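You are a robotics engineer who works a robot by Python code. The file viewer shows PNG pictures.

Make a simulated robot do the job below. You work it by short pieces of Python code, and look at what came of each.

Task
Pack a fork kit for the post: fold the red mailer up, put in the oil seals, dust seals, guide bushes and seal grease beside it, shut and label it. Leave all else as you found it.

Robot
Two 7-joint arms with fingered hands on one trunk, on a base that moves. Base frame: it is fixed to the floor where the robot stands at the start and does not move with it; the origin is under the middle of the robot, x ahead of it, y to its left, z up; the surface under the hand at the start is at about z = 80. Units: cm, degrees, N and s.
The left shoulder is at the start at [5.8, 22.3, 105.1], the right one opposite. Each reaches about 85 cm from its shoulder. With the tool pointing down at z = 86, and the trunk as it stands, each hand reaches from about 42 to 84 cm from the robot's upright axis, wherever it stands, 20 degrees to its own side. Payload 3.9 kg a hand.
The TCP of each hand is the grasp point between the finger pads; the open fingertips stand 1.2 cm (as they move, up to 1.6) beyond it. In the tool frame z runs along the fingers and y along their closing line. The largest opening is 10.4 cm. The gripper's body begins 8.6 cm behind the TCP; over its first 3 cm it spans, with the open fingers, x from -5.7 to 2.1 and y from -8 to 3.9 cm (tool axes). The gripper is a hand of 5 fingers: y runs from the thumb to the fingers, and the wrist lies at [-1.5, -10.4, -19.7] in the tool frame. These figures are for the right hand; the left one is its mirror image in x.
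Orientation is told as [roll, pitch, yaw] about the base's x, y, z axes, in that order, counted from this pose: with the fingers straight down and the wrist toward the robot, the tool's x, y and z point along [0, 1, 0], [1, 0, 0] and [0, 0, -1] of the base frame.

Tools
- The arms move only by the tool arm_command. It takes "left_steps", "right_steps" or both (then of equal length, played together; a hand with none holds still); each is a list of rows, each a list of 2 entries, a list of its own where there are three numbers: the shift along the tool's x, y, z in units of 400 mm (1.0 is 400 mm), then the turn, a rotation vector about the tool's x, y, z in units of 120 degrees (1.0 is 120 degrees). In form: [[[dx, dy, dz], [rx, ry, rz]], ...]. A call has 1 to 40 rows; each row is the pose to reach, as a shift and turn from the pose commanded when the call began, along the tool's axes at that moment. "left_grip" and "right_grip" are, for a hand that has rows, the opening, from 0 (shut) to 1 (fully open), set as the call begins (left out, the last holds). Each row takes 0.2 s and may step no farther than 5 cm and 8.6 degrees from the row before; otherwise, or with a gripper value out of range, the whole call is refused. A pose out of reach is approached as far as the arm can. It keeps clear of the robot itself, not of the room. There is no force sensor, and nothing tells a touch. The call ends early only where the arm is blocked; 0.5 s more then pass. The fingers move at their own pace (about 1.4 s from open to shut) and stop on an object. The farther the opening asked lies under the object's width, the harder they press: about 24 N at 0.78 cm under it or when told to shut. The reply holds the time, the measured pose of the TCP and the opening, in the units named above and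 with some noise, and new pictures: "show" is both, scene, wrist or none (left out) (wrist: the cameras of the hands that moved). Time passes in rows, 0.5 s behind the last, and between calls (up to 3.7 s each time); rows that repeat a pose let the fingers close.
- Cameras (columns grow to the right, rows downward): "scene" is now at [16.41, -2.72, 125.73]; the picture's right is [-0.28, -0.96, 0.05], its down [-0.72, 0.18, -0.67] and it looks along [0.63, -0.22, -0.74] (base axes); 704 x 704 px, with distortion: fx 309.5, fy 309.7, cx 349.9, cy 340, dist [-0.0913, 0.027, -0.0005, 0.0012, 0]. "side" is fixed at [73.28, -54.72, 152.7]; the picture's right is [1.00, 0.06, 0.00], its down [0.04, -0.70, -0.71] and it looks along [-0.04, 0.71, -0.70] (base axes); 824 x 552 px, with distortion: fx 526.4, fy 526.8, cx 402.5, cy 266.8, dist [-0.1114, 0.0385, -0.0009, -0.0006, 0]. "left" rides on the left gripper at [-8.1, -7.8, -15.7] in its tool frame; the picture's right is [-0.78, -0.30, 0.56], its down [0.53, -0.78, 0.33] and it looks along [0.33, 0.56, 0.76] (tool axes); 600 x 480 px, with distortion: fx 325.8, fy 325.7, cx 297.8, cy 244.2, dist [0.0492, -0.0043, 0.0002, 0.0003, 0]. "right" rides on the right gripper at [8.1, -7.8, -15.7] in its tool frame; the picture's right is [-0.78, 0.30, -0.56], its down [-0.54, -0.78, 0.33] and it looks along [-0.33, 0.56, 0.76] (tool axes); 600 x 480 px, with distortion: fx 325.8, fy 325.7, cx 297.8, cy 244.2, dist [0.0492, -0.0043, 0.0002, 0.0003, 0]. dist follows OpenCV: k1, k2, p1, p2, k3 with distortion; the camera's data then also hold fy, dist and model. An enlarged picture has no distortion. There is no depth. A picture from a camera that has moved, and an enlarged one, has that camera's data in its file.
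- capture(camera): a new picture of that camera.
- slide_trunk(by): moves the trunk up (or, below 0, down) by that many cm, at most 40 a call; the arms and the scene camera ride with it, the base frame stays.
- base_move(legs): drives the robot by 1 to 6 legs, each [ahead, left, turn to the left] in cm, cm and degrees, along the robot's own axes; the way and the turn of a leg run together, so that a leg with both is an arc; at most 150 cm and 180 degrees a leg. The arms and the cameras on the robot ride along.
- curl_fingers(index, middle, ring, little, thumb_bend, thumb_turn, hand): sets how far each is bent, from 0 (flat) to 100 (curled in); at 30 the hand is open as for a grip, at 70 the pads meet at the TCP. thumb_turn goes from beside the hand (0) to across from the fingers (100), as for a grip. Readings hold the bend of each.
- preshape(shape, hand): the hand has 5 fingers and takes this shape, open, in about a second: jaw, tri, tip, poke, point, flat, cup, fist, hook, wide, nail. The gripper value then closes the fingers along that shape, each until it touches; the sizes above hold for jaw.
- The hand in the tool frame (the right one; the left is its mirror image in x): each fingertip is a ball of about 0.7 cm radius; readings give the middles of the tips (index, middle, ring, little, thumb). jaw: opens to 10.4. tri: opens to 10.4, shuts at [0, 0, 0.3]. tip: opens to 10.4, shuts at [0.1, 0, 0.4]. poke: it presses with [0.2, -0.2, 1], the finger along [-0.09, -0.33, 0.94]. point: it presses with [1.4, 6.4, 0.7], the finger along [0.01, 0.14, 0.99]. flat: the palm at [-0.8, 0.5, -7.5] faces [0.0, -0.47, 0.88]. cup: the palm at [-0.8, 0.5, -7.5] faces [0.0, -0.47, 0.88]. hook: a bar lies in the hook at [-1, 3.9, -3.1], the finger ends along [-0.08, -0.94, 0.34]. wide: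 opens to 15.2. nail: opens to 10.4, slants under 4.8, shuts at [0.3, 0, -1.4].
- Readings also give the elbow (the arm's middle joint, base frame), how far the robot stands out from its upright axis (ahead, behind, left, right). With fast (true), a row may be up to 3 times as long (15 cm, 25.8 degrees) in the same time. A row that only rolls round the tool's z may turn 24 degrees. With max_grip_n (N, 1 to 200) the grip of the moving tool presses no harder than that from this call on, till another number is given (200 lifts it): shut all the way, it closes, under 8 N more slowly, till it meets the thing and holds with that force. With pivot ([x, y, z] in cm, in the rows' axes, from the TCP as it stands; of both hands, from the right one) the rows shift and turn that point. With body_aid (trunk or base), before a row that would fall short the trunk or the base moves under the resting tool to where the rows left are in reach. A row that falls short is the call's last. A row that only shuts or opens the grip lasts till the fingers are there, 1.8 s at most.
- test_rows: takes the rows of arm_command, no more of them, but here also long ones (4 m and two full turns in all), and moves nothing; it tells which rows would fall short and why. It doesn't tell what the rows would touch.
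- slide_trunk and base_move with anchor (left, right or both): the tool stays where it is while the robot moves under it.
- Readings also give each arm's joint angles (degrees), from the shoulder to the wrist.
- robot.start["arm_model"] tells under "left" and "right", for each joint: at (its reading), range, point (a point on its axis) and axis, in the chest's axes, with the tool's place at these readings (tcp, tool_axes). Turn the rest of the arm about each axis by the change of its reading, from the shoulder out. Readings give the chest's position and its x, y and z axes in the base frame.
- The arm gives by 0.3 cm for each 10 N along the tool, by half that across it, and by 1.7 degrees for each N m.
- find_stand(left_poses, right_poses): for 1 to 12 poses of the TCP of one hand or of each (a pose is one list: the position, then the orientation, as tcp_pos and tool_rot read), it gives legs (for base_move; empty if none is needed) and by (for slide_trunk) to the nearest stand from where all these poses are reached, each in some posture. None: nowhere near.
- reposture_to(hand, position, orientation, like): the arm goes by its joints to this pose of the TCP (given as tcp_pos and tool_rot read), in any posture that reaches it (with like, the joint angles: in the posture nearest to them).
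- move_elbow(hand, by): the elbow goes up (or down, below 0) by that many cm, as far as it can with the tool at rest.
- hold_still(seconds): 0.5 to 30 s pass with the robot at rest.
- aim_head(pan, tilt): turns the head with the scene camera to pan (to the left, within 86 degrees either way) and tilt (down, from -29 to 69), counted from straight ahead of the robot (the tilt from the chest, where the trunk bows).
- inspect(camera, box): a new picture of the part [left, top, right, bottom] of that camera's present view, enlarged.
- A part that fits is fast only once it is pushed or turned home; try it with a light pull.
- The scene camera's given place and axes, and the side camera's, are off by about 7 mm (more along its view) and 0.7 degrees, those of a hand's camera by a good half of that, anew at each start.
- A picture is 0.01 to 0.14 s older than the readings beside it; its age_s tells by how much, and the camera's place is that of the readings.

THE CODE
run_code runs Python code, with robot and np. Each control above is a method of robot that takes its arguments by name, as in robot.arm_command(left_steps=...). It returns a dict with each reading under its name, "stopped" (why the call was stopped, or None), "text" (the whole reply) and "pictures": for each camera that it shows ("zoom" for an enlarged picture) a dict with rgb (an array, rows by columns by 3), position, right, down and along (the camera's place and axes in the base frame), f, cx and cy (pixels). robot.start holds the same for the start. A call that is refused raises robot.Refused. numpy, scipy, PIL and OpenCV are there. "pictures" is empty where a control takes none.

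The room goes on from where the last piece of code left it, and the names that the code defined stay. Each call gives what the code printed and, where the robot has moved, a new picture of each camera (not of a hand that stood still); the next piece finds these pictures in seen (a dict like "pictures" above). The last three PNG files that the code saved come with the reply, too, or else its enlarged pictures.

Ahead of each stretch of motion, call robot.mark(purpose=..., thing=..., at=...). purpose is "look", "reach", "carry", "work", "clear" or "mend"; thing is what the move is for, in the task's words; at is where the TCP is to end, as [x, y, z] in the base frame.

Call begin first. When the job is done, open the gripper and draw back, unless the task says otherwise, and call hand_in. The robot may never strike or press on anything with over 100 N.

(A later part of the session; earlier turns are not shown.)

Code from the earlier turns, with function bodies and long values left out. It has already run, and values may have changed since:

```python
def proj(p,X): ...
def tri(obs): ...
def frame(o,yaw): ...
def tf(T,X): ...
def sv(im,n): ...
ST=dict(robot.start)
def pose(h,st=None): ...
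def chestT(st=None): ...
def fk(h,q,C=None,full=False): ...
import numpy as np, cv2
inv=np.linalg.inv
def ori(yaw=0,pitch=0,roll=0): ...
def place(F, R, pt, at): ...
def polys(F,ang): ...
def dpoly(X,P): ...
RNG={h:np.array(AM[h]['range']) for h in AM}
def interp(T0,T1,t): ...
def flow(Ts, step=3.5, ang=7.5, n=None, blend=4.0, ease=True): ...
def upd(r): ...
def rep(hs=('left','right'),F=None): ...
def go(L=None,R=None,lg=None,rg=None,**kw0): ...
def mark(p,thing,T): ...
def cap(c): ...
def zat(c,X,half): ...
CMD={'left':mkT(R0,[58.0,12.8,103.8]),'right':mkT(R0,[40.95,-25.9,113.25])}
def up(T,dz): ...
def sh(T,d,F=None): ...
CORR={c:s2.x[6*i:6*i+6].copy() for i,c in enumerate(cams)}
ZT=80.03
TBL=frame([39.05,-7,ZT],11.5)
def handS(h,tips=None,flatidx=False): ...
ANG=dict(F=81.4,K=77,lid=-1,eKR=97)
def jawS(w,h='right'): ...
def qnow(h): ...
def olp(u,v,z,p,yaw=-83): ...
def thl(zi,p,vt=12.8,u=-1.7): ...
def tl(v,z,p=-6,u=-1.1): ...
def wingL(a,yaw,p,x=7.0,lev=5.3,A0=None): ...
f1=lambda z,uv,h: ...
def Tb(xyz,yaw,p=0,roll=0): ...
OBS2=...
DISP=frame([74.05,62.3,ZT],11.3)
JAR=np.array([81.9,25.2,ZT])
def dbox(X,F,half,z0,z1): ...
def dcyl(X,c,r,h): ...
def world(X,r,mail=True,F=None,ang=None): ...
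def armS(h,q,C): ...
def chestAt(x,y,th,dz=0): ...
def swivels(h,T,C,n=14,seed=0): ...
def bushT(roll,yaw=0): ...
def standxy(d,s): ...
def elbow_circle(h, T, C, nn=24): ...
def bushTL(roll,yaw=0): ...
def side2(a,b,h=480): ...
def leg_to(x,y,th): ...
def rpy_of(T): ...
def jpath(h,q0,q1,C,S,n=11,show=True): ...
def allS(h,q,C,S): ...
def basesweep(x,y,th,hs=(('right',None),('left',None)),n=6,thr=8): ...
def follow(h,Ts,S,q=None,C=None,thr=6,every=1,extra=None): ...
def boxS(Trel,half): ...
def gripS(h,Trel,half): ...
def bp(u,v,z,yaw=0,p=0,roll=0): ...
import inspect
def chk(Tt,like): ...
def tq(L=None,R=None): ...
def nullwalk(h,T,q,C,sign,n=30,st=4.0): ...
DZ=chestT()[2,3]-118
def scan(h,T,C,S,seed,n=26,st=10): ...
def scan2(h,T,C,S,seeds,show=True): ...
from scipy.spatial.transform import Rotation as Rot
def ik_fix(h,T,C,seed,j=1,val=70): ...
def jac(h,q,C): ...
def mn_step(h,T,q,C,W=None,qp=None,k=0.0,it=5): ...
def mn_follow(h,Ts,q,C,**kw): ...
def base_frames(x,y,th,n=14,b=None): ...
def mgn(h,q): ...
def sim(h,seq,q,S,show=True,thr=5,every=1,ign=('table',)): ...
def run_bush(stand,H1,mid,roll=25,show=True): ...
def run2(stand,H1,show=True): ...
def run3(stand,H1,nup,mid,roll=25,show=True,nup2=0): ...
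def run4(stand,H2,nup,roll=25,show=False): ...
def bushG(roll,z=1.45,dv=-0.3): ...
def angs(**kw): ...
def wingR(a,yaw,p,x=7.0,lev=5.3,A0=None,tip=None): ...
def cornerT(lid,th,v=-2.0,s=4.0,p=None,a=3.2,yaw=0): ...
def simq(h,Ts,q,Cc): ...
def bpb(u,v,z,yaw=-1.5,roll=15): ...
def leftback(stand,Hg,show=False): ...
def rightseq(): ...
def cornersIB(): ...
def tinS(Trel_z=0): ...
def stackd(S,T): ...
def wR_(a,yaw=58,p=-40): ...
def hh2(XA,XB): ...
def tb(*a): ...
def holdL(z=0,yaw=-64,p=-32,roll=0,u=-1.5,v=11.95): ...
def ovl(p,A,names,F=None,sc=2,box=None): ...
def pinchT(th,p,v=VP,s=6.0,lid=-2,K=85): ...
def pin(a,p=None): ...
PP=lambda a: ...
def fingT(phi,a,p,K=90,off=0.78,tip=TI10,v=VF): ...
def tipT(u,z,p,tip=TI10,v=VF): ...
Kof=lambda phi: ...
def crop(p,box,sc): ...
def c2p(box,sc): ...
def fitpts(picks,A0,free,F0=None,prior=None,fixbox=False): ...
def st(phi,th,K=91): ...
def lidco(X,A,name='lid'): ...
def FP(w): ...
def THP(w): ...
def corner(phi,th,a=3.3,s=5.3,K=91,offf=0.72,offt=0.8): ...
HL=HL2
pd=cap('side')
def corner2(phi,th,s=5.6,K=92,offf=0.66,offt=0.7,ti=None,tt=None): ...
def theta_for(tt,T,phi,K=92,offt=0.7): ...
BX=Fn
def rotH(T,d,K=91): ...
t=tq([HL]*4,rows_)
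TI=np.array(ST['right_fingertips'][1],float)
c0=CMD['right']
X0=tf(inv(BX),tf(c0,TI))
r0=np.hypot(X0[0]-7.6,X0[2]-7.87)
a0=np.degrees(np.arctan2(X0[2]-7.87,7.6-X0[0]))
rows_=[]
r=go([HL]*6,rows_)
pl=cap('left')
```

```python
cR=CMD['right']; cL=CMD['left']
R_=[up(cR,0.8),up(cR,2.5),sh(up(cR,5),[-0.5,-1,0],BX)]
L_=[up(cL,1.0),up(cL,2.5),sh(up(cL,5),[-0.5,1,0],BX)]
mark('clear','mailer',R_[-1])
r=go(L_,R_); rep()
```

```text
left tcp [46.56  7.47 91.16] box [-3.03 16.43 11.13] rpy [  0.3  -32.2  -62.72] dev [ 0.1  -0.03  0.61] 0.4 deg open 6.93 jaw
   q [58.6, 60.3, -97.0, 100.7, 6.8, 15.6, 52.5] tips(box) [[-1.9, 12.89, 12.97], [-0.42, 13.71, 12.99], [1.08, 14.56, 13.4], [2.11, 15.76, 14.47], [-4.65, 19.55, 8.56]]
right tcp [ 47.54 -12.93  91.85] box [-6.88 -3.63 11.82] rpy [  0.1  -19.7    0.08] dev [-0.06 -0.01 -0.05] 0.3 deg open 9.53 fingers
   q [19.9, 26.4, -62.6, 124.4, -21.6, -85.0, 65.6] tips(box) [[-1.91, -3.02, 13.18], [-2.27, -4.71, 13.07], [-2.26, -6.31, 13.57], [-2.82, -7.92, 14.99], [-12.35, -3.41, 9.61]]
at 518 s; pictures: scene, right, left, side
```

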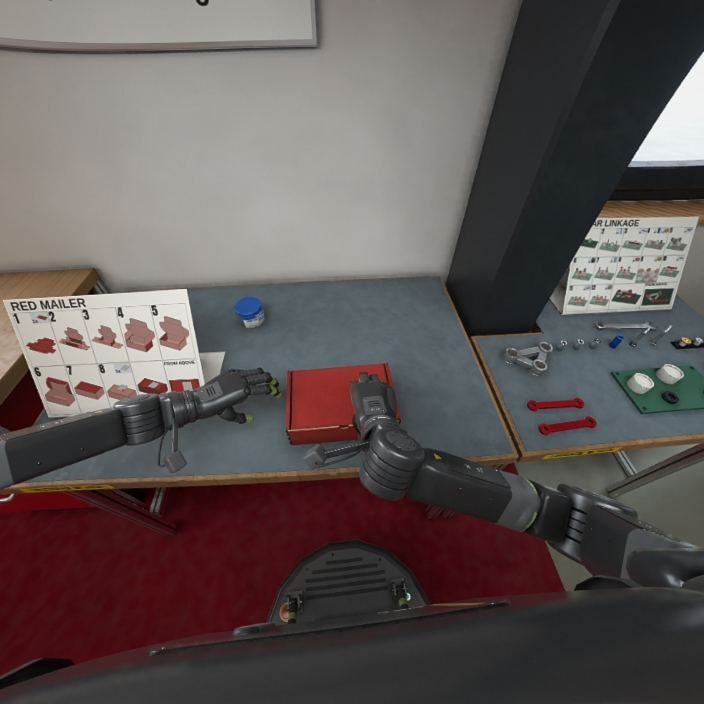

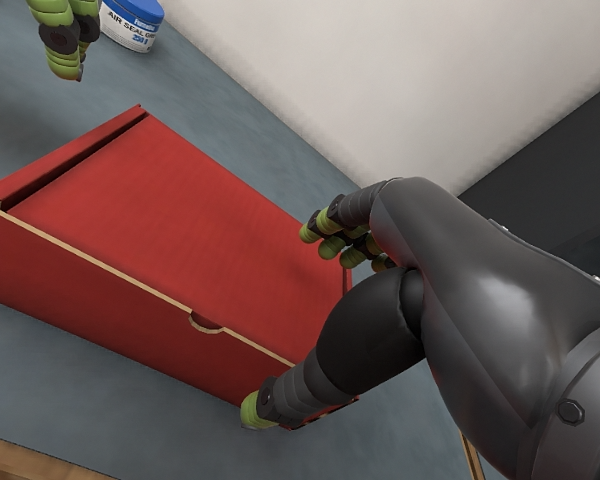

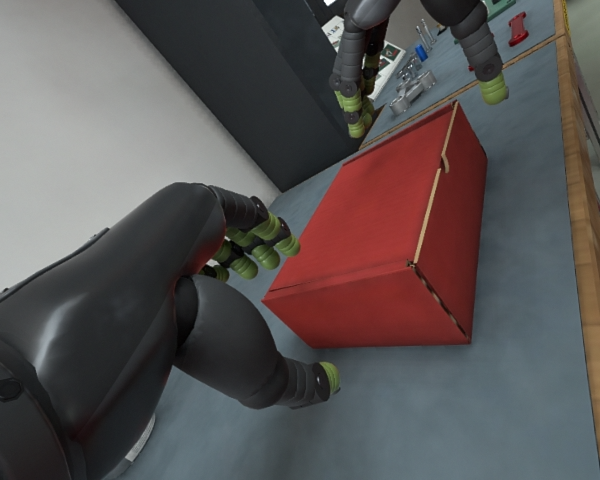

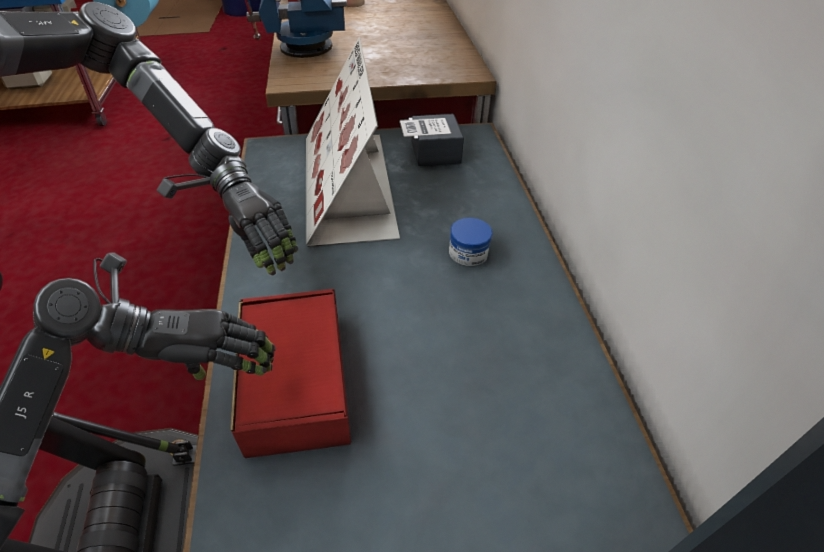

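```python
z1=robot.inspect(camera='side',box=[370,95,490,185])['pictures']['zoom']; sv(z1['rgb'],'a')
z2=robot.inspect(camera='side',box=[220,0,520,200])['pictures']['zoom']; sv(z2['rgb'],'b')
z3=robot.inspect(camera='scene',box=[0,255,230,425])['pictures']['zoom']; sv(z3['rgb'],'c')
for k,P in OBS2.items(): print(k,np.round(P,1).tolist())
print(DISP[:3,3],np.degrees(np.arctan2(DISP[1,0],DISP[0,0])))
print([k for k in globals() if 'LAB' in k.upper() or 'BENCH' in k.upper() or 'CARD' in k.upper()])
```

```text
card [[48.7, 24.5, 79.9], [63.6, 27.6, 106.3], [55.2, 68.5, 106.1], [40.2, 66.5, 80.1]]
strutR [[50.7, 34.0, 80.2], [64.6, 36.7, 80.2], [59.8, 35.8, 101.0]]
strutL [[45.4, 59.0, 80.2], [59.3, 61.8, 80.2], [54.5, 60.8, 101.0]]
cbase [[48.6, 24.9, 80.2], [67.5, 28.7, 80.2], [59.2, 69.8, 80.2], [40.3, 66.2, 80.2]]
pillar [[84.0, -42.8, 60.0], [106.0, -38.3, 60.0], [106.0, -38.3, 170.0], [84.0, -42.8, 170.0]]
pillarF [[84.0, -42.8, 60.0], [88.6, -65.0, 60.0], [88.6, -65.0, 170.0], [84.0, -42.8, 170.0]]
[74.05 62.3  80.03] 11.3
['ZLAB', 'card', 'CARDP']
at 518 s; pictures: a.png, b.png, c.png
```

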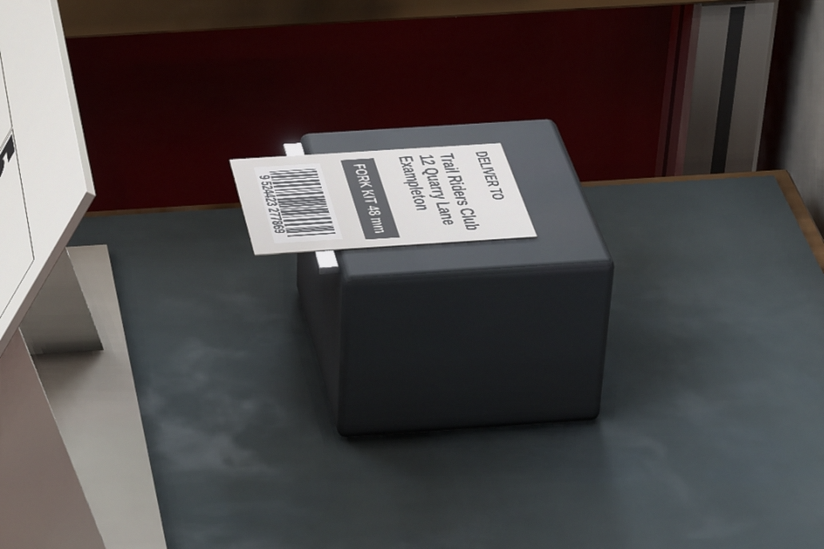

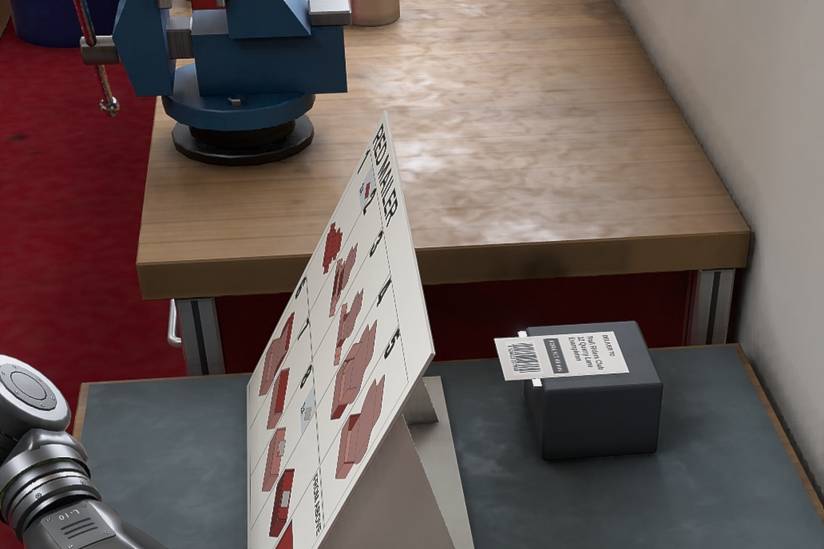

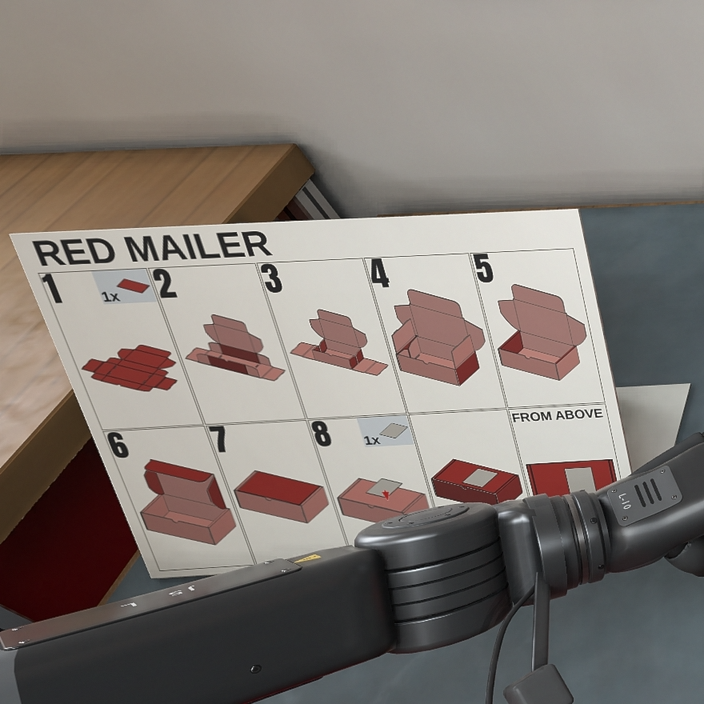

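```python
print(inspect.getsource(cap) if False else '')
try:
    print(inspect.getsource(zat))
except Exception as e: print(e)
print(z2.keys(),pd.keys()); print(z2['position'],pd['position'],z3['position'],cap('scene')['position'])
print(CORR if 'CORR' in globals() else None)
```

```text
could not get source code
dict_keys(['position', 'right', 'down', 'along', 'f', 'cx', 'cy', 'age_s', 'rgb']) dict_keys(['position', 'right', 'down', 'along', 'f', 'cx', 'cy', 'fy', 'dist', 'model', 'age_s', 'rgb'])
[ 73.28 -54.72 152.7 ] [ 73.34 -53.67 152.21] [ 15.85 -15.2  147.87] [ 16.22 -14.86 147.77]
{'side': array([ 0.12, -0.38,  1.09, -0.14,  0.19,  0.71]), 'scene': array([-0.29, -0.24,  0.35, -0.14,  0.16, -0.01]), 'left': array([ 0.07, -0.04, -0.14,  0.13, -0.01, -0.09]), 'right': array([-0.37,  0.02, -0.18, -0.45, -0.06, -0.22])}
at 518 s; pictures: none, as the robot has not moved
```

```python
def z2full(z,raw,uv):
    d=np.array(z['along'])+np.array(z['right'])*(uv[0]-z['cx'])/z['f']+np.array(z['down'])*(uv[1]-z['cy'])/z['f']
    return proj(raw,np.array(z['position'])+100*d)[0]
rawS=robot.capture(camera='side')['pictures']['side']; rawC=robot.capture(camera='scene')['pictures']['scene']
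pd=cap('side'); ps=cap('scene')
o=tri([(pd,z2full(z2,rawS,(750,232))),(ps,z2full(z3,rawC,(296,145)))]); print('bench far corner',o)
zb=o[0][2]
for uv in [(137,265),(750,232),(155,110),(243,165),(173,140),(314,140)]: print(uv,f1(pd,z2full(z2,rawS,uv),zb).round(1))
print('table left end',[f1(pd,z2full(z2,rawS,uv),ZT).round(1) for uv in [(80,384),(738,345)]])
for uv in [(230,159),(500,143),(537,237),(254,254)]: print('label',f1(pd,z2full(z1,rawS,uv),87.5).round(2))
for uv in [(284,143),(301,143),(338,266),(319,267)]: print('bar',f1(pd,z2full(z1,rawS,uv),87.45).round(2))
for uv in [(303,133),(552,120),(613,262),(342,279)]: print('disp top',f1(pd,z2full(z1,rawS,uv),87.43).round(2))
for uv in [(340,435),(599,418)]: print('disp bot',f1(pd,z2full(z1,rawS,uv),ZT).round(2))
for uv in [(107,245),(103,350)]: print('card base',f1(pd,z2full(z1,rawS,uv),ZT+0.2).round(2))
```

```text
bench far corner (array([89.6 , 83.84, 90.01]), [0.004253379431498828, 0.004253379431506238])
(137, 265) [29.2 71.4 90. ]
(750, 232) [89.6 83.8 90. ]
(155, 110) [ 21.  110.8  90. ]
(243, 165) [34.7 96.  90. ]
(173, 140) [ 25.3 102.2  90. ]
(314, 140) [ 41.3 103.5  90. ]
table left end [array([23.2, 65.6, 80. ]), array([89.4, 78.8, 80. ])]
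label [64.82 64.46 87.5 ]
label [75.96 66.73 87.5 ]
label [77.54 59.22 87.5 ]
label [66.33 56.99 87.5 ]
bar [66.96 66.08 87.45]
bar [67.67 66.14 87.45]
bar [69.69 56.43 87.45]
bar [68.95 56.29 87.45]
disp top [67.7  67.03 87.43]
disp top [78.14 69.02 87.43]
disp top [80.56 57.66 87.43]
disp top [69.9  55.5  87.43]
disp bot [70.01 55.78 80.03]
disp bot [80.63 57.9  80.03]
card base [58.99 69.65 80.23]
card base [59.7  61.09 80.23]
at 518 s; pictures: none, as the robot has not moved
```

```python
LC=np.array([[64.82,64.46],[75.96,66.73],[77.54,59.22],[66.33,56.99]])
LAB=frame([*LC.mean(0),87.5],11.4)
DISP=frame([74.1,62.35,ZT],11.3)
BENCH=frame([29.2,71.4,0],11.6)@frame([30.8,40,0],0)
VISE=frame([31,104,0],11.6)
ANG.update(K=90.5,lid=91,tuck=92,F=89,wL=91,wR=89)
_world=world
def world(X,r,mail=True,F=None,ang=None):
    o={n:(dpoly(X,P)-r).min() for n,P in OBS2.items()}
    o['disp']=(dbox(X,DISP,(5.4,5.8),0,7.4)-r).min(); o['jar']=(dcyl(X,JAR,4.0,7)-r).min()
    o['bench']=(dbox(X,BENCH,(30.8,40),0,90)-r).min(); o['vise']=(dbox(X,VISE,(22,9),90,115)-r).min()
    Y=tf(inv(TBL),X); m=Y[:,0]>-0.9-r
    o['table']=(Y[m,2]-r[m]).min() if m.any() else 99
    o['wall']=(68-Y[:,0]-r).min()
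    o['mailer']=(dbox(X,BX,(7.85,12.15),0,8.07)-r).min()
    return o
def labG(al,tau,e=1.35,d=1.6,F=None,roll=0):
    # e: from the free end, d: from the left edge
    return place(LAB if F is None else F,ori(al+180,90-tau,roll),np.array([0,0,0.35]),[-5.7+e,3.8-d,0])
SL3=jawS(3.0,'left'); SL0=jawS(0.05,'left')
T=labG(-75,15); print(T[:3,:3].round(2))
def hw(S,T,thr=3):
    o={}
    for k,s in S.items():
        for n,v in world(tf(T,s[:,:3]),s[:,3]).items():
            if v<thr and v<o.get(n,(9,))[0]: o[n]=(round(float(v),1),k)
    return o
for al in (-65,-75,-85):
    for tau in (8,15,22):
        T=labG(al,tau)
        print(al,tau,hw(SL3,T),'| front',hw(SL3,sh(T,[-3.2,0,0],LAB),2),'| left',hw(SL3,sh(T,[0,3.4,0],LAB),2))
```

```text
[[-0.9  -0.12  0.43]
 [-0.44  0.23 -0.87]
 [ 0.   -0.97 -0.26]]
-65 8 {'disp': (0.7, 'f0'), 'table': (2.4, 'f1'), 'cbase': (2.8, 'f2'), 'strutL': (2.1, 'f3')} | front {'strutL': (-0.3, 'f3')} | left {'disp': (0.7, 'f0'), 'bench': (0.2, 'palm')}
-65 15 {'disp': (0.8, 'f0'), 'table': (2.9, 'f1'), 'strutL': (2.2, 'f3'), 'card': (2.5, 'wrist')} | front {'strutL': (-0.2, 'f3'), 'card': (1.9, 'wrist')} | left {'disp': (0.9, 'f0'), 'bench': (1.0, 'palm')}
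-65 22 {'disp': (0.9, 'f0'), 'strutL': (2.4, 'f3'), 'card': (0.9, 'wrist')} | front {'strutL': (-0.1, 'f3'), 'card': (0.1, 'wrist')} | left {'disp': (1.1, 'f0'), 'bench': (1.6, 'palm')}
-75 8 {'disp': (0.7, 'f0'), 'table': (2.4, 'f1'), 'cbase': (3.0, 'f2'), 'strutL': (2.8, 'f3'), 'bench': (2.7, 'palm')} | front {'strutL': (0.2, 'f3')} | left {'disp': (0.7, 'f0'), 'bench': (-0.4, 'palm')}
-75 15 {'disp': (0.7, 'f0'), 'table': (2.9, 'f1')} | front {'strutL': (0.4, 'f3')} | left {'disp': (0.8, 'f0'), 'bench': (0.4, 'palm')}
-75 22 {'disp': (0.8, 'f0')} | front {'strutL': (0.6, 'f3'), 'card': (1.6, 'wrist')} | left {'disp': (0.9, 'f0'), 'bench': (1.1, 'palm')}
-85 8 {'disp': (0.4, 'f0'), 'table': (2.4, 'f1'), 'bench': (2.3, 'palm')} | front {'strutL': (1.0, 'f3')} | left {'disp': (0.6, 'f0'), 'bench': (-0.6, 'palm')}
-85 15 {'disp': (0.4, 'kn'), 'table': (2.9, 'f1')} | front {'strutL': (1.2, 'f3')} | left {'disp': (0.7, 'f0'), 'bench': (0.2, 'palm')}
-85 22 {'disp': (0.5, 'kn')} | front {'strutL': (1.4, 'f3')} | left {'disp': (0.8, 'f0'), 'bench': (0.9, 'palm')}
at 518 s; pictures: none, as the robot has not moved
```

```python
def rz_tool(T,d):
    R=np.eye(4); R[:3,:3]=Rot.from_rotvec([0,0,np.radians(d)]).as_matrix(); return T@R
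def withpos(T,p):
    T=T.copy(); T[:3,3]=p; return T
AL,TAU=-77,16
G=labG(AL,TAU); GE=sh(G,[-0.9,2.5,0],LAB)
LID=BX@frame([0,-1.93,7.9],0)
PLAB=labG(AL,TAU,F=up(LID,2.7))
def iks(h,T,Cc,n=14,seed=0):
    rs=np.random.RandomState(seed); out=[]
    for i in range(n):
        q=np.array([rs.uniform(0,90),rs.uniform(10,80),rs.uniform(-110,20),rs.uniform(40,110),rs.uniform(-150,150),rs.uniform(-90,90),rs.uniform(-150,150)])
        for k in range(8):
            E=fk(h,q,Cc); q,e=mn_step(h,interp(E,T,0.35 if k<5 else 1),q,Cc,it=3)
        E=fk(h,q,Cc)
        if e<0.1 and np.linalg.norm(Rot.from_matrix(T[:3,:3].T@E[:3,:3]).as_rotvec())<0.01: out.append(q)
    return out
for stand in [(9,32,-40),(8,38,-35),(7,44,-30),(9,32,-25),(11,24,-40)]:
    Cc=chestAt(*stand,DZ); print(stand,tf(inv(TBL),np.array([stand[0],stand[1],0.]))[0].round(1))
    for q in iks('left',G,Cc):
        X,E,P=allS('left',q,Cc,SL3); o=world(X[:,:3],X[:,3])
        print('   ',q.round(0),'mg',round(mgn('left',q)),'elb',P[3].round(0),{k:round(float(v),1) for k,v in o.items() if v<6 and k in ('card','vise','bench')})
```

```text
(9, 32, -40) -21.7
    [   0.  100.  -76.   81.   37.   39. -145.] mg 27 elb [ 46.  73. 131.] {'card': 4.5, 'bench': 3.8}
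    [  89.  108. -138.   81.  163.  -35.   71.] mg 1 elb [ 38.  78. 126.] {'card': 4.9, 'bench': 3.7}
    [-33.  38.  53.  81.  85. -77. 104.] mg 33 elb [ 28.  73. 106.] {'card': 4.1, 'bench': 3.8}
    [-65.  59.  39.  81. -53.  45. -86.] mg 1 elb [ 33.  79. 119.] {'card': 4.9, 'bench': 3.8}
    [ -22.  101.  -60.   81.   46.   42. -150.] mg 22 elb [ 48.  71. 131.] {'card': 4.2, 'bench': 3.8}
    [-64.  58.  39.  81. -55.  47. -85.] mg 2 elb [ 33.  79. 119.] {'card': 4.9, 'bench': 3.8}
    [ -52.  108.  -43.   81. -117.  -51.   22.] mg 14 elb [ 51.  68. 131.] {'card': 3.3, 'bench': 3.8}
    [  -6.  100.  -72.   81. -141.  -40.   34.] mg 23 elb [ 47.  72. 131.] {'card': 4.4, 'bench': 3.8}
    [  48.  100. -113.   81. -163.  -35.   48.] mg 1 elb [ 43.  75. 129.] {'card': 4.9, 'bench': 3.8}
    [   1.  100.  -77.   81.   36.   39. -144.] mg 28 elb [ 46.  73. 131.] {'card': 4.5, 'bench': 3.8}
    [  10.   99.  -84.   81. -147.  -38.   38.] mg 17 elb [ 46.  73. 130.] {'card': 4.6, 'bench': 3.8}
(8, 38, -35) -21.5
    [ -12.   97.  -46.   87.   12.   25. -123.] mg 49 elb [ 43.  81. 129.] {'card': 4.9, 'bench': 3.8}
    [-23.  40.  38.  87.  79. -73. 114.] mg 42 elb [ 28.  79. 104.] {'card': 4.9, 'bench': 3.8}
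    [ -14.   97.  -45.   87.   13.   25. -123.] mg 49 elb [ 43.  81. 129.] {'card': 4.9, 'bench': 3.8}
    [   5.   95.  -61.   87.    5.   25. -117.] mg 52 elb [ 42.  82. 128.] {'card': 4.9, 'bench': 3.8}
    [-56.  72.  25.  87. -54.  35. -76.] mg 10 elb [ 35.  85. 121.] {'card': 4.9, 'bench': 3.8, 'vise': 5.5}
    [ -45.  105.  -26.   87. -138.  -30.   36.] mg 21 elb [ 46.  78. 131.] {'card': 4.9, 'bench': 3.8}
    [-65.  77.  27.  87. -43.  31. -83.] mg 1 elb [ 37.  85. 123.] {'card': 4.9, 'bench': 3.8}
    [  11.   95.  -66.   87.    2.   25. -116.] mg 52 elb [ 42.  82. 128.] {'card': 4.9, 'bench': 3.8}
    [  79.   96. -127.   87.  -18.   26. -101.] mg 20 elb [ 40.  84. 126.] {'card': 4.9, 'bench': 3.8}
(7, 44, -30) -21.2
    [  3.  82. -38.  89. -57.  27. -64.] mg 55 elb [ 38.  90. 121.] {'card': 4.9, 'bench': 3.8, 'vise': 2.8}
    [ 53.  85. -94.  89. 138. -22. 106.] mg 26 elb [ 39.  89. 124.] {'card': 4.9, 'bench': 3.8, 'vise': 5.4}
    [ -9.  42.  21.  89.  73. -70. 124.] mg 45 elb [ 29.  84. 103.] {'card': 4.9, 'bench': 3.8, 'vise': 4.4}
    [  80.   84. -124.   89.  -33.   20.  -81.] mg 23 elb [ 40.  88. 125.] {'card': 4.9, 'bench': 3.8}
    [ -0.  82. -34.  89. -59.  28. -63.] mg 55 elb [ 37.  90. 121.] {'card': 4.9, 'bench': 3.8, 'vise': 2.5}
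    [-16.  69.  -4.  89. -80.  41. -54.] mg 50 elb [ 34.  90. 115.] {'card': 4.9, 'bench': 3.8, 'vise': -0.9}
    [ 14.  84. -51.  89. -53.  25. -67.] mg 55 elb [ 38.  90. 122.] {'card': 4.9, 'bench': 3.8, 'vise': 3.6}
    [ -9.  79. -21.  89. -65.  31. -59.] mg 55 elb [ 36.  90. 119.] {'card': 4.9, 'bench': 3.8, 'vise': 1.2}
    [ 32.  85. -71.  89. -48.  23. -70.] mg 55 elb [ 39.  89. 123.] {'card': 4.9, 'bench': 3.8, 'vise': 4.5}
    [  71.   84. -114.   89.  -37.   21.  -78.] mg 33 elb [ 40.  89. 124.] {'card': 4.9, 'bench': 3.8}
(9, 32, -25) -21.7
    [ -9.  83. -26.  77. -40.  39. -89.] mg 57 elb [ 35.  81. 122.] {'card': 4.9, 'bench': 3.8}
    [ -9.  46.  26.  77.  81. -76. 107.] mg 39 elb [ 28.  75. 105.] {'card': 4.6, 'bench': 3.8}
    [ 49.  86. -92.  77. -24.  35. -98.] mg 55 elb [ 37.  80. 124.] {'card': 4.9, 'bench': 3.8}
    [ 18.  86. -58.  77. -30.  36. -95.] mg 61 elb [ 36.  80. 123.] {'card': 4.9, 'bench': 3.8}
    [-20.  67.   6.  77. -70.  53. -75.] mg 46 elb [ 30.  80. 114.] {'card': 4.9, 'bench': 3.8}
    [-15.  80. -17.  77. -45.  41. -86.] mg 51 elb [ 34.  81. 121.] {'card': 4.9, 'bench': 3.8}
    [ 24.  86. -65.  77. -28.  36. -96.] mg 61 elb [ 36.  80. 123.] {'card': 4.9, 'bench': 3.8}
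(11, 24, -40) -21.3
    [ -13.   97.  -78.   69.   46.   55. -150.] mg 22 elb [ 49.  65. 129.] {'card': 2.3, 'bench': 3.8}
    [-33.  39.  62.  69.  86. -85.  91.] mg 30 elb [ 31.  66. 106.] {'card': 1.9, 'bench': 3.8}
    [-65.  56.  42.  69. -48.  57. -99.] mg 1 elb [ 33.  71. 119.] {'card': 3.9, 'bench': 3.8}
    [  76.  104. -141.   69.    9.   47. -131.] mg 6 elb [ 42.  69. 127.] {'card': 3.3, 'bench': 3.8}
    [-59.  52.  45.  69. -57.  61. -95.] mg 7 elb [ 32.  71. 117.] {'card': 3.8, 'bench': 3.8}
    [ -58.  101.  -45.   69. -119.  -62.   24.] mg 8 elb [ 52.  62. 128.] {'card': 1.6, 'bench': 3.8}
    [ -15.   97.  -76.   69. -134.  -56.   30.] mg 30 elb [ 49.  65. 129.] {'card': 2.3, 'bench': 3.8}
    [  46.   99. -124.   69. -151.  -50.   38.] mg 13 elb [ 46.  67. 129.] {'card': 2.8, 'bench': 3.8}
    [  -9.   97.  -81.   69.   45.   55. -150.] mg 22 elb [ 49.  65. 129.] {'card': 2.3, 'bench': 3.8}
    [  26.   97. -109.   69. -144.  -52.   35.] mg 20 elb [ 47.  66. 129.] {'card': 2.6, 'bench': 3.8}
at 518 s; pictures: none, as the robot has not moved
```

```python
C=chestT(); b=ST['robot x, y, heading']; F0=frame([b[0],b[1],0],b[2]); Cr=inv(F0)@C
SLnow=handS('left')
def rollpath(T0,T1,sgn,via=None,n=None):
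    # shortest swing of the tool z, plus a roll about it in the chosen sense
    z0,z1=T0[:3,2],T1[:3,2]; ax=np.cross(z0,z1); an=np.arctan2(np.linalg.norm(ax),z0@z1); ax/=np.linalg.norm(ax)
    Rs=Rot.from_rotvec(ax*an).as_matrix()@T0[:3,:3]; D=Rs.T@T1[:3,:3]; ro=np.degrees(np.arctan2(D[1,0],D[0,0]))
    if ro*sgn<0: ro+=360*sgn
    pts=[T0[:3,3]]+([] if via is None else [np.array(v,float) for v in via])+[T1[:3,3]]
    n=n or int(np.ceil(np.hypot(abs(ro),np.degrees(an))/7.6))
    from scipy.interpolate import make_interp_spline
    d=np.r_[0,np.cumsum([np.linalg.norm(pts[i+1]-pts[i]) for i in range(len(pts)-1)])]; d/=d[-1]
    sp=make_interp_spline(d,np.array(pts),k=min(2,len(pts)-1))
    out=[]
    for s in np.linspace(0,1,n+1)[1:]:
        T=np.eye(4); T[:3,:3]=Rot.from_rotvec(ax*an*s).as_matrix()@T0[:3,:3]; T=rz_tool(T,ro*s); T[:3,3]=sp(s); out.append(T)
    return out,ro
def labrun(stand,sgn,zh=115,show=False):
    F1=frame([stand[0],stand[1],0],stand[2]); C1=F1@Cr
    HI=withpos(GE,[GE[0,3],GE[1,3],zh]); HI0=F0@inv(F1)@HI
    p1,ro=rollpath(pose('left'),HI0,sgn,via=[[42,18,104]])
    q,m1,w1=sim('left',[(T,C) for T in p1],qnow('left'),SL3,show,every=3,thr=4); qa=q.copy()
    Fs,_=base_frames(*stand,n=6); w2={}
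    for F in Fs:
        X,E,P=allS('left',q,F@Cr,SL3)
        for k,v in world(X[:,:3],X[:,3]).items():
            if v<6: w2[k]=round(float(min(v,w2.get(k,9))),1)
    p2=flow([HI,GE,G],step=4,blend=0.5)
    q,m3,w3=sim('left',[(T,C1) for T in p2],q,SL3,show,every=2,thr=4.5,ign=('table','disp','cbase'))
    print(stand,sgn,round(ro),HI0[:3,3].round(0),'mg',round(m1),round(m3),w1,w2,w3,qa.round(0),q.round(0))
    return p1,q
for stand in [(9,30,-20),(10,26,-10),(8,34,-10),(8,34,-25),(11,22,-15)]:
    for sgn in (1,-1): labrun(stand,sgn)
```

```text
(9, 30, -20) 1 169 [ 36.  44. 115.] mg 27 31 {} {'card': 4.3} {'card': 2.2, 'strutL': 3.2, 'bench': 2.2} [ 95.  97. -88.  86. -60.  77. -59.] [  71.   78. -116.   69.  -21.   40. -100.]
(9, 30, -20) -1 -191 [ 36.  44. 115.] mg 7 24 {} {'card': 4.3} {'card': 2.2, 'strutL': 3.2, 'bench': 2.2} [ -7.  74.  34.  86. 102. -92. 128.] [  0.  53.   9.  69.  88. -72. 105.]
(10, 26, -10) 1 176 [ 43.  42. 115.] mg 23 38 {} {'card': 4.6} {'card': 2.2, 'strutL': 3.2, 'bench': 2.2} [ 91.  82. -85.  74. -58.  80. -65.] [ 61.  65. -95.  55. -36.  52. -96.]
(10, 26, -10) -1 -184 [ 43.  42. 115.] mg 10 1 {} {'card': 4.6} {'card': 2.2, 'reach': -20.2} [-31. 109.  15.  74. 147. -67. 102.] [-65. 113.  32.  68. 163. -41.  72.]
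(8, 34, -10) 1 176 [ 48.  36. 115.] mg 29 45 {} {'card': 4.7} {'card': 2.2, 'strutL': 3.2, 'bench': 2.2} [ 91.  77. -85.  82. -62.  73. -54.] [ 61.  62. -92.  63. -46.  44. -82.]
(8, 34, -10) -1 -184 [ 48.  36. 115.] mg 9 17 {} {'card': 4.7} {'card': 2.2, 'strutL': 3.2, 'bench': 2.2} [  43.   57.   -7.   82.   87. -100.  132.] [ 24.  43. -10.  63.  78. -75. 108.]
(8, 34, -25) 1 166 [ 34.  44. 115.] mg 31 19 {} {'card': 4.3} {'card': 2.2, 'strutL': 3.2, 'bench': 2.2} [ 96. 102. -88.  93. -62.  74. -53.] [  80.   82. -128.   76.  -18.   33. -100.]
(8, 34, -25) -1 -194 [ 34.  44. 115.] mg 5 16 {} {'card': 4.3} {'card': 2.2, 'strutL': 3.2, 'bench': 2.2} [  -5.   65.   42.   93.   93. -100.  135.] [ -4.  44.  24.  76.  76. -78. 109.]
(11, 22, -15) 1 172 [ 35.  48. 115.] mg 20 34 {} {'card': 4.4} {'card': 2.2, 'strutL': 3.2, 'bench': 2.2} [ 94.  91. -87.  72. -58.  84. -71.] [  64.   73. -109.   54.  -20.   53. -107.]
(11, 22, -15) -1 -188 [ 35.  48. 115.] mg 10 1 {} {'card': 4.4} {'card': 2.2, 'reach': -17.3} [-26.  88.  36.  72. 119. -86. 111.] [-65. 105.  28.  64. 163. -46.  67.]
at 518 s; pictures: none, as the robot has not moved
```

```python
import inspect as _i
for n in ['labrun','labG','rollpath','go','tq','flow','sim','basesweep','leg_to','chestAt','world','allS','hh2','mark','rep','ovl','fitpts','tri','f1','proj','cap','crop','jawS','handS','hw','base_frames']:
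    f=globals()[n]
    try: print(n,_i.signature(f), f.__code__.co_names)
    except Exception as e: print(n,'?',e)
rep(['left','right'],BX)
ps=cap('scene'); pd=cap('side')
sv(ps['rgb'],'a'); sv(pd['rgb'],'b')
```

```text
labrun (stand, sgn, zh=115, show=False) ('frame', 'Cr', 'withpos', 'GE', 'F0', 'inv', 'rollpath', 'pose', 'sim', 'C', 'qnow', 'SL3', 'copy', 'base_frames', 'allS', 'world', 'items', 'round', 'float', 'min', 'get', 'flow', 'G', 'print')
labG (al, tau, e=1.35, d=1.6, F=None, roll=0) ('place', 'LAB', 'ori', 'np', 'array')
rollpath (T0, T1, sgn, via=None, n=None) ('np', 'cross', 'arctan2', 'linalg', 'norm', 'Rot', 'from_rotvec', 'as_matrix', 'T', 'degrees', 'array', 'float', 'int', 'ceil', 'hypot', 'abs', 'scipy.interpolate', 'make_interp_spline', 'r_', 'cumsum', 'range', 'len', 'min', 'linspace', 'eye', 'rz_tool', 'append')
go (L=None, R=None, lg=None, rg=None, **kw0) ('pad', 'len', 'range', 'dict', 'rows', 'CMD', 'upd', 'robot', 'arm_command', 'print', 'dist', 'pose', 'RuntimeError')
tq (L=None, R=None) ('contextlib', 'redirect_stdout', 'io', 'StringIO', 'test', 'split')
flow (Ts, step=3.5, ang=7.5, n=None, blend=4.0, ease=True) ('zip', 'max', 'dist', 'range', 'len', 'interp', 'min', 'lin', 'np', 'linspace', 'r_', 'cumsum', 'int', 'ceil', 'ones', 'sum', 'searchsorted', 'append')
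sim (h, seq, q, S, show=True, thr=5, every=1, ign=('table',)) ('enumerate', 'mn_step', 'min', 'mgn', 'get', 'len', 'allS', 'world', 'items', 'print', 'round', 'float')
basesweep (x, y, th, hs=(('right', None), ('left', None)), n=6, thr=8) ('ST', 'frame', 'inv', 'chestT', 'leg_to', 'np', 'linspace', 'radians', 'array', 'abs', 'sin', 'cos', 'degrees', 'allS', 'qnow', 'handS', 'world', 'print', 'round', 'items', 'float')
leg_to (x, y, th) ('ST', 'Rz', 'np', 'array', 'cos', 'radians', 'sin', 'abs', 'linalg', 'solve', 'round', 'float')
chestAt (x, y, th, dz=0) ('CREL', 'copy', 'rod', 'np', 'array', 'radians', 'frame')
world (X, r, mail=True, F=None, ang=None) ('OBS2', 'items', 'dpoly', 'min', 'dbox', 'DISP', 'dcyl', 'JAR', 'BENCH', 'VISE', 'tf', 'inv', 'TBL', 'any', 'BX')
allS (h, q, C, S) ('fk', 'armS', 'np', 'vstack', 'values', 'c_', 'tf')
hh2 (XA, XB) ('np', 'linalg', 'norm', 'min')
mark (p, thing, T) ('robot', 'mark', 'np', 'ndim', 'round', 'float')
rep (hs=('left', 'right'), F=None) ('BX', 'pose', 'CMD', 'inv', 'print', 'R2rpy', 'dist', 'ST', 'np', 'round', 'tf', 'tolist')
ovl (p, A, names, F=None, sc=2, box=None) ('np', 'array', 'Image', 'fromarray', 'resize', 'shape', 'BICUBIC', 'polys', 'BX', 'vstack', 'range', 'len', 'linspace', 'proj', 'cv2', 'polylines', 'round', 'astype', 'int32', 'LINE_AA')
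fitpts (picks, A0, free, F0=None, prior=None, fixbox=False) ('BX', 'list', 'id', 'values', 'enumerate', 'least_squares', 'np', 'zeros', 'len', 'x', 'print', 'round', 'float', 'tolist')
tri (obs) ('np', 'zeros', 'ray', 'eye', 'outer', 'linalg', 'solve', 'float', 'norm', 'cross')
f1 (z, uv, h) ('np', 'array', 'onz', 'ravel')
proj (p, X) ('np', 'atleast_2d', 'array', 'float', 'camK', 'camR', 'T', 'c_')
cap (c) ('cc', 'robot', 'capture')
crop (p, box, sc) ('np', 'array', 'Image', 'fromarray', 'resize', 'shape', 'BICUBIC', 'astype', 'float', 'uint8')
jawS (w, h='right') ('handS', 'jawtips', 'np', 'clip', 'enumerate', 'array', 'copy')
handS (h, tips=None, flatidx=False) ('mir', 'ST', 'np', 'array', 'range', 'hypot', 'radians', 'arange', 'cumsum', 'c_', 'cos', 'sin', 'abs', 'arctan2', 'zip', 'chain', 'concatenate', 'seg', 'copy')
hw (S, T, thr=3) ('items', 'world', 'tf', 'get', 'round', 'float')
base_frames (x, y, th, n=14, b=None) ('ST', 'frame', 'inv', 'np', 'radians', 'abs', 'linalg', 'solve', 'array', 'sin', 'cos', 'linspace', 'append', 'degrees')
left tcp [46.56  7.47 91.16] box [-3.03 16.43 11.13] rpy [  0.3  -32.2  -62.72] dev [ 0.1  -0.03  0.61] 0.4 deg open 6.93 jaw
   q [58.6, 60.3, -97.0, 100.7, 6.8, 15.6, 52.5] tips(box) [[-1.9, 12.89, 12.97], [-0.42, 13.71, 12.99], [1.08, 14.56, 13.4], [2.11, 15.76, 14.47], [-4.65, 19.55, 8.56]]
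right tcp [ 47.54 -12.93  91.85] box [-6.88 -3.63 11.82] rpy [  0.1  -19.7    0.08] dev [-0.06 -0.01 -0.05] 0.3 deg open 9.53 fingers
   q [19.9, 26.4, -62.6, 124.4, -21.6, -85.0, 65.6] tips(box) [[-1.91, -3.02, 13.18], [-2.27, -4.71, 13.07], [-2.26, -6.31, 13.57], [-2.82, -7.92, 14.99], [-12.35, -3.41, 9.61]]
at 518 s; pictures: a.png, b.png
```

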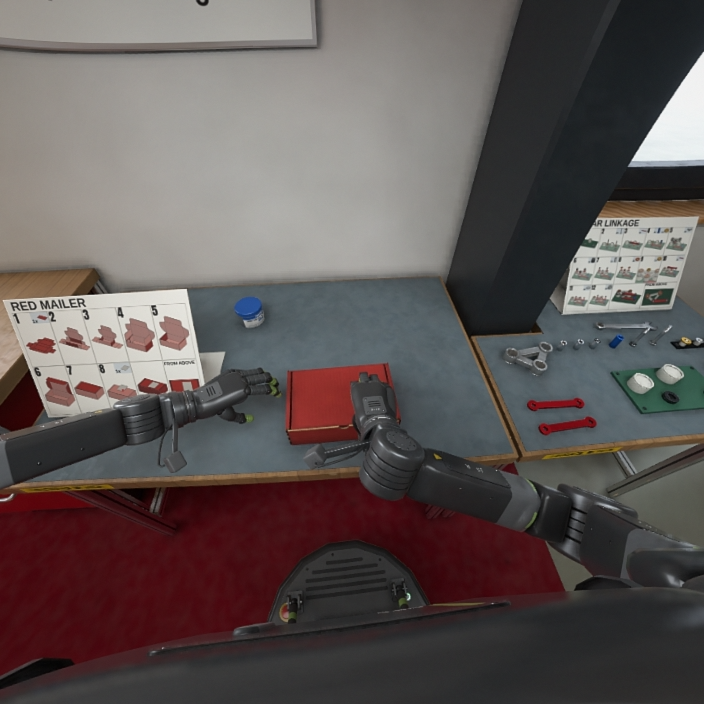

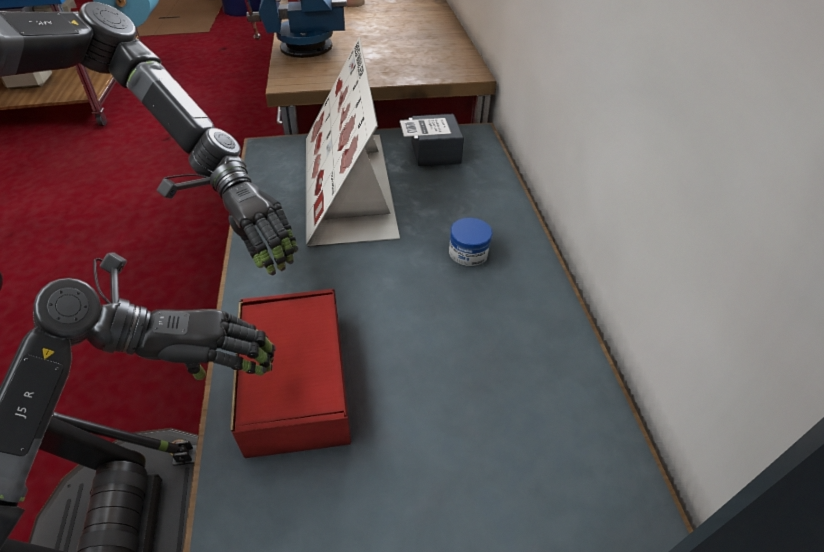

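```python
z1=robot.inspect(camera='side',box=[380,95,490,175])['pictures']['zoom']; sv(z1['rgb'],'a')
z2=robot.inspect(camera='scene',box=[0,280,220,430])['pictures']['zoom']; sv(z2['rgb'],'b')
for h in ('left','right'): CMD[h]=pose(h)
print(LAB.round(2)); print(G.round(2)); print(GE.round(2)); print(rpy_of(G))
for s in [(8,34,-10),(10,26,-10),(9,30,-20)]:
    print(s); p1,q=labrun(s,+1)
    print(len(p1), leg_to(*s))
```

```text
[[ 0.98 -0.2   0.   71.16]
 [ 0.2   0.98  0.   61.85]
 [ 0.    0.    1.   87.5 ]
 [ 0.    0.    0.    1.  ]]
[[-0.91 -0.11  0.4  66.32]
 [-0.41  0.25 -0.88 63.45]
 [ 0.   -0.96 -0.28 87.6 ]
 [ 0.    0.    0.    1.  ]]
[[-0.91 -0.11  0.4  64.95]
 [-0.41  0.25 -0.88 65.73]
 [ 0.   -0.96 -0.28 87.6 ]
 [ 0.    0.    0.    1.  ]]
[-3.180554681463517e-14, 74.0, 114.39999999999998]
(8, 34, -10)
(8, 34, -10) 1 176 [ 48.  36. 115.] mg 29 45 {} {'card': 4.7} {'card': 2.2, 'strutL': 3.2, 'bench': 2.2} [ 91.  77. -85.  82. -62.  73. -54.] [ 61.  62. -92.  63. -46.  44. -82.]
24 [1.0, 50.5, -23.3]
(10, 26, -10)
(10, 26, -10) 1 176 [ 43.  42. 115.] mg 23 38 {} {'card': 4.6} {'card': 2.2, 'strutL': 3.2, 'bench': 2.2} [ 91.  82. -85.  74. -58.  80. -65.] [ 61.  65. -95.  55. -36.  52. -96.]
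24 [2.7, 42.4, -23.3]
(9, 30, -20)
(9, 30, -20) 1 169 [ 36.  44. 115.] mg 27 31 {} {'card': 4.3} {'card': 2.2, 'strutL': 3.2, 'bench': 2.2} [ 95.  97. -88.  86. -60.  77. -59.] [  71.   78. -116.   69.  -21.   40. -100.]
23 [-2.2, 46.8, -33.3]
at 518 s; pictures: a.png, b.png
```

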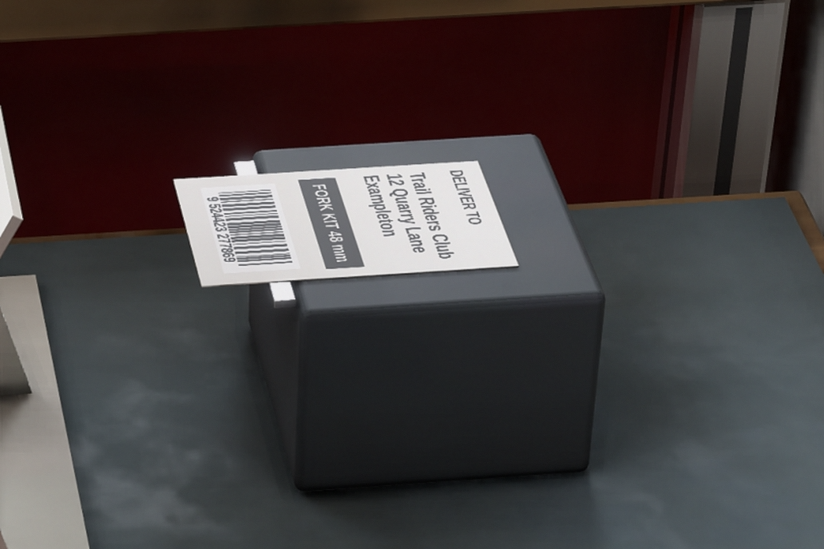

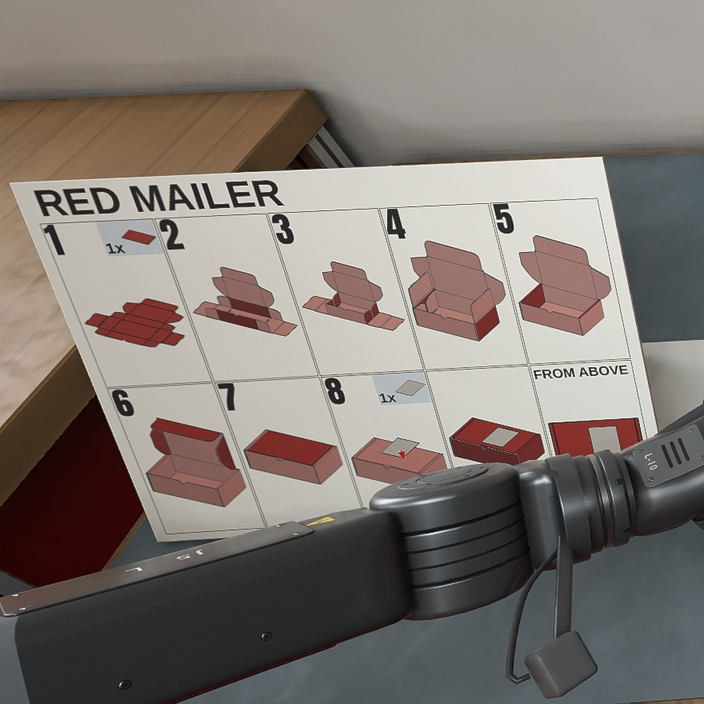

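```python
print({k:np.round(v,1).tolist() for k,v in OBS2.items()})
stand=(8,34,-10)
p1,q=labrun(stand,+1)
TR0=pose('right')
C=chestT()
for d in [(-6,0,22),(-10,0,20),(-4,0,24),(-12,-4,16)]:
    TRP=TR0.copy(); TRP[:3,3]+=d
    pr=flow([TR0,up(TR0,6),TRP],n=14)
    out=sim('right',[(T,C) for T in pr],qnow('right'),handS('right'),show=False)
    print(d,out)
    qq=out[0]
    mn={}
    for Fb in base_frames(*stand):
        Cc=Fb@C if Fb.shape==(4,4) else None
        X=allS('right',qq,Cc,handS('right'))
        for k,v in world(X[:,:3],X[:,3]).items(): mn[k]=round(min(mn.get(k,99),float(v)),1)
    print({k:v for k,v in mn.items() if v<12})
```

```text
{'card': [[48.7, 24.5, 79.9], [63.6, 27.6, 106.3], [55.2, 68.5, 106.1], [40.2, 66.5, 80.1]], 'strutR': [[50.7, 34.0, 80.2], [64.6, 36.7, 80.2], [59.8, 35.8, 101.0]], 'strutL': [[45.4, 59.0, 80.2], [59.3, 61.8, 80.2], [54.5, 60.8, 101.0]], 'cbase': [[48.6, 24.9, 80.2], [67.5, 28.7, 80.2], [59.2, 69.8, 80.2], [40.3, 66.2, 80.2]], 'pillar': [[84.0, -42.8, 60.0], [106.0, -38.3, 60.0], [106.0, -38.3, 170.0], [84.0, -42.8, 170.0]], 'pillarF': [[84.0, -42.8, 60.0], [88.6, -65.0, 60.0], [88.6, -65.0, 170.0], [84.0, -42.8, 170.0]]}
(8, 34, -10) 1 176 [ 48.  36. 115.] mg 29 45 {} {'card': 4.7} {'card': 2.2, 'strutL': 3.2, 'bench': 2.2} [ 91.  77. -85.  82. -62.  73. -54.] [ 61.  62. -92.  63. -46.  44. -82.]
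(-6, 0, 22) (array([  20.51,  -19.23,  -42.2 ,  143.  ,  -42.34, -114.  ,    5.45]), 1.0, {'mailer': 4.6, 'reach': -4.4})
Traceback (most recent call last):
  File "code366", line 14, in <module>
    Cc=Fb@C if Fb.shape==(4,4) else None
               ^^^^^^^^
AttributeError: 'list' object has no attribute 'shape'
at 518 s; pictures: none, as the robot has not moved
```

```python
bf=base_frames(*stand); print(type(bf),len(bf),type(bf[0]),np.shape(bf[0]), np.shape(bf[1]))
print(bf[1] if len(bf)==2 else bf[-1]); print(RNG)
print(rpy_of(TR0), C.round(2))
```

```text
<class 'tuple'> 2 <class 'list'> (14, 4, 4) (4, 4)
[[  0.97  -0.23   0.     8.5 ]
 [  0.23   0.97   0.   -16.16]
 [  0.     0.     1.     0.  ]
 [  0.     0.     0.     1.  ]]
{'left': array([[ -66.,  170.],
       [ -23.,  147.],
       [-147.,  147.],
       [   2.,  144.],
       [-164.,  164.],
       [-115.,  115.],
       [-172.,  172.]]), 'right': array([[ -66.,  170.],
       [ -23.,  147.],
       [-147.,  147.],
       [   2.,  144.],
       [-164.,  164.],
       [-115.,  115.],
       [-172.,  172.]])}
[0.10000000000000014, -19.699999999999996, 13.699999999999998] [[  0.97  -0.23   0.     5.57]
 [  0.23   0.97   0.   -16.65]
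 [ -0.    -0.     1.   127.38]
 [  0.     0.     0.     1.  ]]
at 518 s; pictures: none, as the robot has not moved
```

```python
Fs,F0=base_frames(*stand)
print(Fs[-1].round(2))
SRo=jawS(3.0,'right')
def sweepR(qq,stand,S=SRo,h='right'):
    Fs,F0=base_frames(*stand); mn={}
    for Fb in Fs:
        Cc=Fb@inv(F0)@C
        X=allS(h,qq,Cc,S)
        for k,v in world(X[:,:3],X[:,3]).items(): mn[k]=round(min(mn.get(k,99),float(v)),1)
    return {k:v for k,v in mn.items() if v<12}
for (u,v,z,yaw,p) in [(-6.9,-3.6,34,0,-60),(-6.9,-8,34,0,-60),(-4,-8,34,0,-55),(-7,-14,33,0,-60),(-12,-14,30,0,-60),(-14,-18,22,0,-50),(-14,-20,16,0,-40),(-18,-22,14,0,-40)]:
    TRP=bp(u,v,z,yaw,p,0)
    pr=flow([TR0,up(TR0,4),TRP],n=14)
    out=sim('right',[(T,C) for T in pr],qnow('right'),SRo,show=False)
    print((u,v,z,yaw,p),TRP[:3,3].round(1),out[0].round(),out[1:],sweepR(out[0],stand))
```

```text
[[ 0.98  0.17  0.    8.  ]
 [-0.17  0.98  0.   34.  ]
 [ 0.    0.    1.    0.  ]
 [ 0.    0.    0.    1.  ]]
Traceback (most recent call last):
  File "code368", line 15, in <module>
    print((u,v,z,yaw,p),TRP[:3,3].round(1),out[0].round(),out[1:],sweepR(out[0],stand))
                                                                  ~~~~~~^^^^^^^^^^^^^^
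  File "code368", line 9, in sweepR
    for k,v in world(X[:,:3],X[:,3]).items(): mn[k]=round(min(mn.get(k,99),float(v)),1)
                     ~^^^^^^
TypeError: tuple indices must be integers or slices, not tuple
at 518 s; pictures: none, as the robot has not moved
```

```python
o=allS('right',qnow('right'),C,SRo); print([np.shape(a) for a in o])
def sweepR(qq,stand,S=SRo,h='right'):
    Fs,F0=base_frames(*stand); mn={}
    for Fb in Fs:
        Cc=Fb@inv(F0)@C
        o=allS(h,qq,Cc,S); X=[a for a in o if np.ndim(a)==2 and np.shape(a)!=(4,4)][0]
        if X.shape[1]==4: P,r=X[:,:3],X[:,3]
        else: P,r=X,o[1]
        for k,v in world(P,r).items(): mn[k]=round(min(mn.get(k,99),float(v)),1)
    return {k:v for k,v in mn.items() if v<12}
for (u,v,z,yaw,p) in [(-6.9,-3.6,34,0,-60),(-6.9,-8,34,0,-60),(-4,-8,34,0,-55),(-7,-14,33,0,-60),(-12,-14,30,0,-60),(-14,-18,22,0,-50),(-14,-20,16,0,-40),(-18,-22,14,0,-40)]:
    TRP=bp(u,v,z,yaw,p,0)
    pr=flow([TR0,up(TR0,4),TRP],n=14)
    out=sim('right',[(T,C) for T in pr],qnow('right'),SRo,show=False)
    print((u,v,z,yaw,p),TRP[:3,3].round(1),out[0].round(),out[1:],sweepR(out[0],stand))
```

```text
[(74, 4), (4, 4), (7, 3)]
(-6.9, -3.6, 34, 0, -60) [ 47.5 -12.9 114. ] [ 30.  26. -71. 142. -54. -89.  60.] (2.174270564790305, {'mailer': 2.9}) {}
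(-6.9, -8, 34, 0, -60) [ 48.6 -17.2 114. ] [ 26.  35. -65. 143. -51. -85.  64.] (1.0, {'mailer': 2.9, 'reach': -2.2}) {}
(-4, -8, 34, 0, -55) [ 51.4 -16.5 114. ] [ 30.  34. -60. 143. -39. -85.  61.] (1.0, {'mailer': 2.9, 'reach': -0.5}) {}
(-7, -14, 33, 0, -60) [ 49.9 -23.  113. ] [ 19.  52. -58. 143. -49. -77.  75.] (1.0, {'mailer': 2.9, 'reach': -4.6}) {}
(-12, -14, 30, 0, -60) [ 45.  -24.2 110. ] [ 10.  55. -67. 143. -66. -80.  81.] (1.0, {'mailer': 2.9, 'reach': -5.7}) {}
(-14, -18, 22, 0, -50) [ 44.  -28.6 102. ] [ -0.  64. -64. 143. -65. -75.  95.] (1.0, {'mailer': 2.8, 'reach': -2.4}) {'mailer': 11.8}
(-14, -20, 16, 0, -40) [ 44.5 -30.5  96. ] [ -3.  67. -60. 141. -55. -70.  98.] (2.1848191990132477, {'mailer': 2.8}) {'mailer': 9.7}
(-18, -22, 14, 0, -40) [ 41.1 -33.4  94. ] [-10.  71. -64. 139. -66. -72. 108.] (1.870147681550435, {'mailer': 3.0}) {'mailer': 11.4}
at 518 s; pictures: none, as the robot has not moved
```

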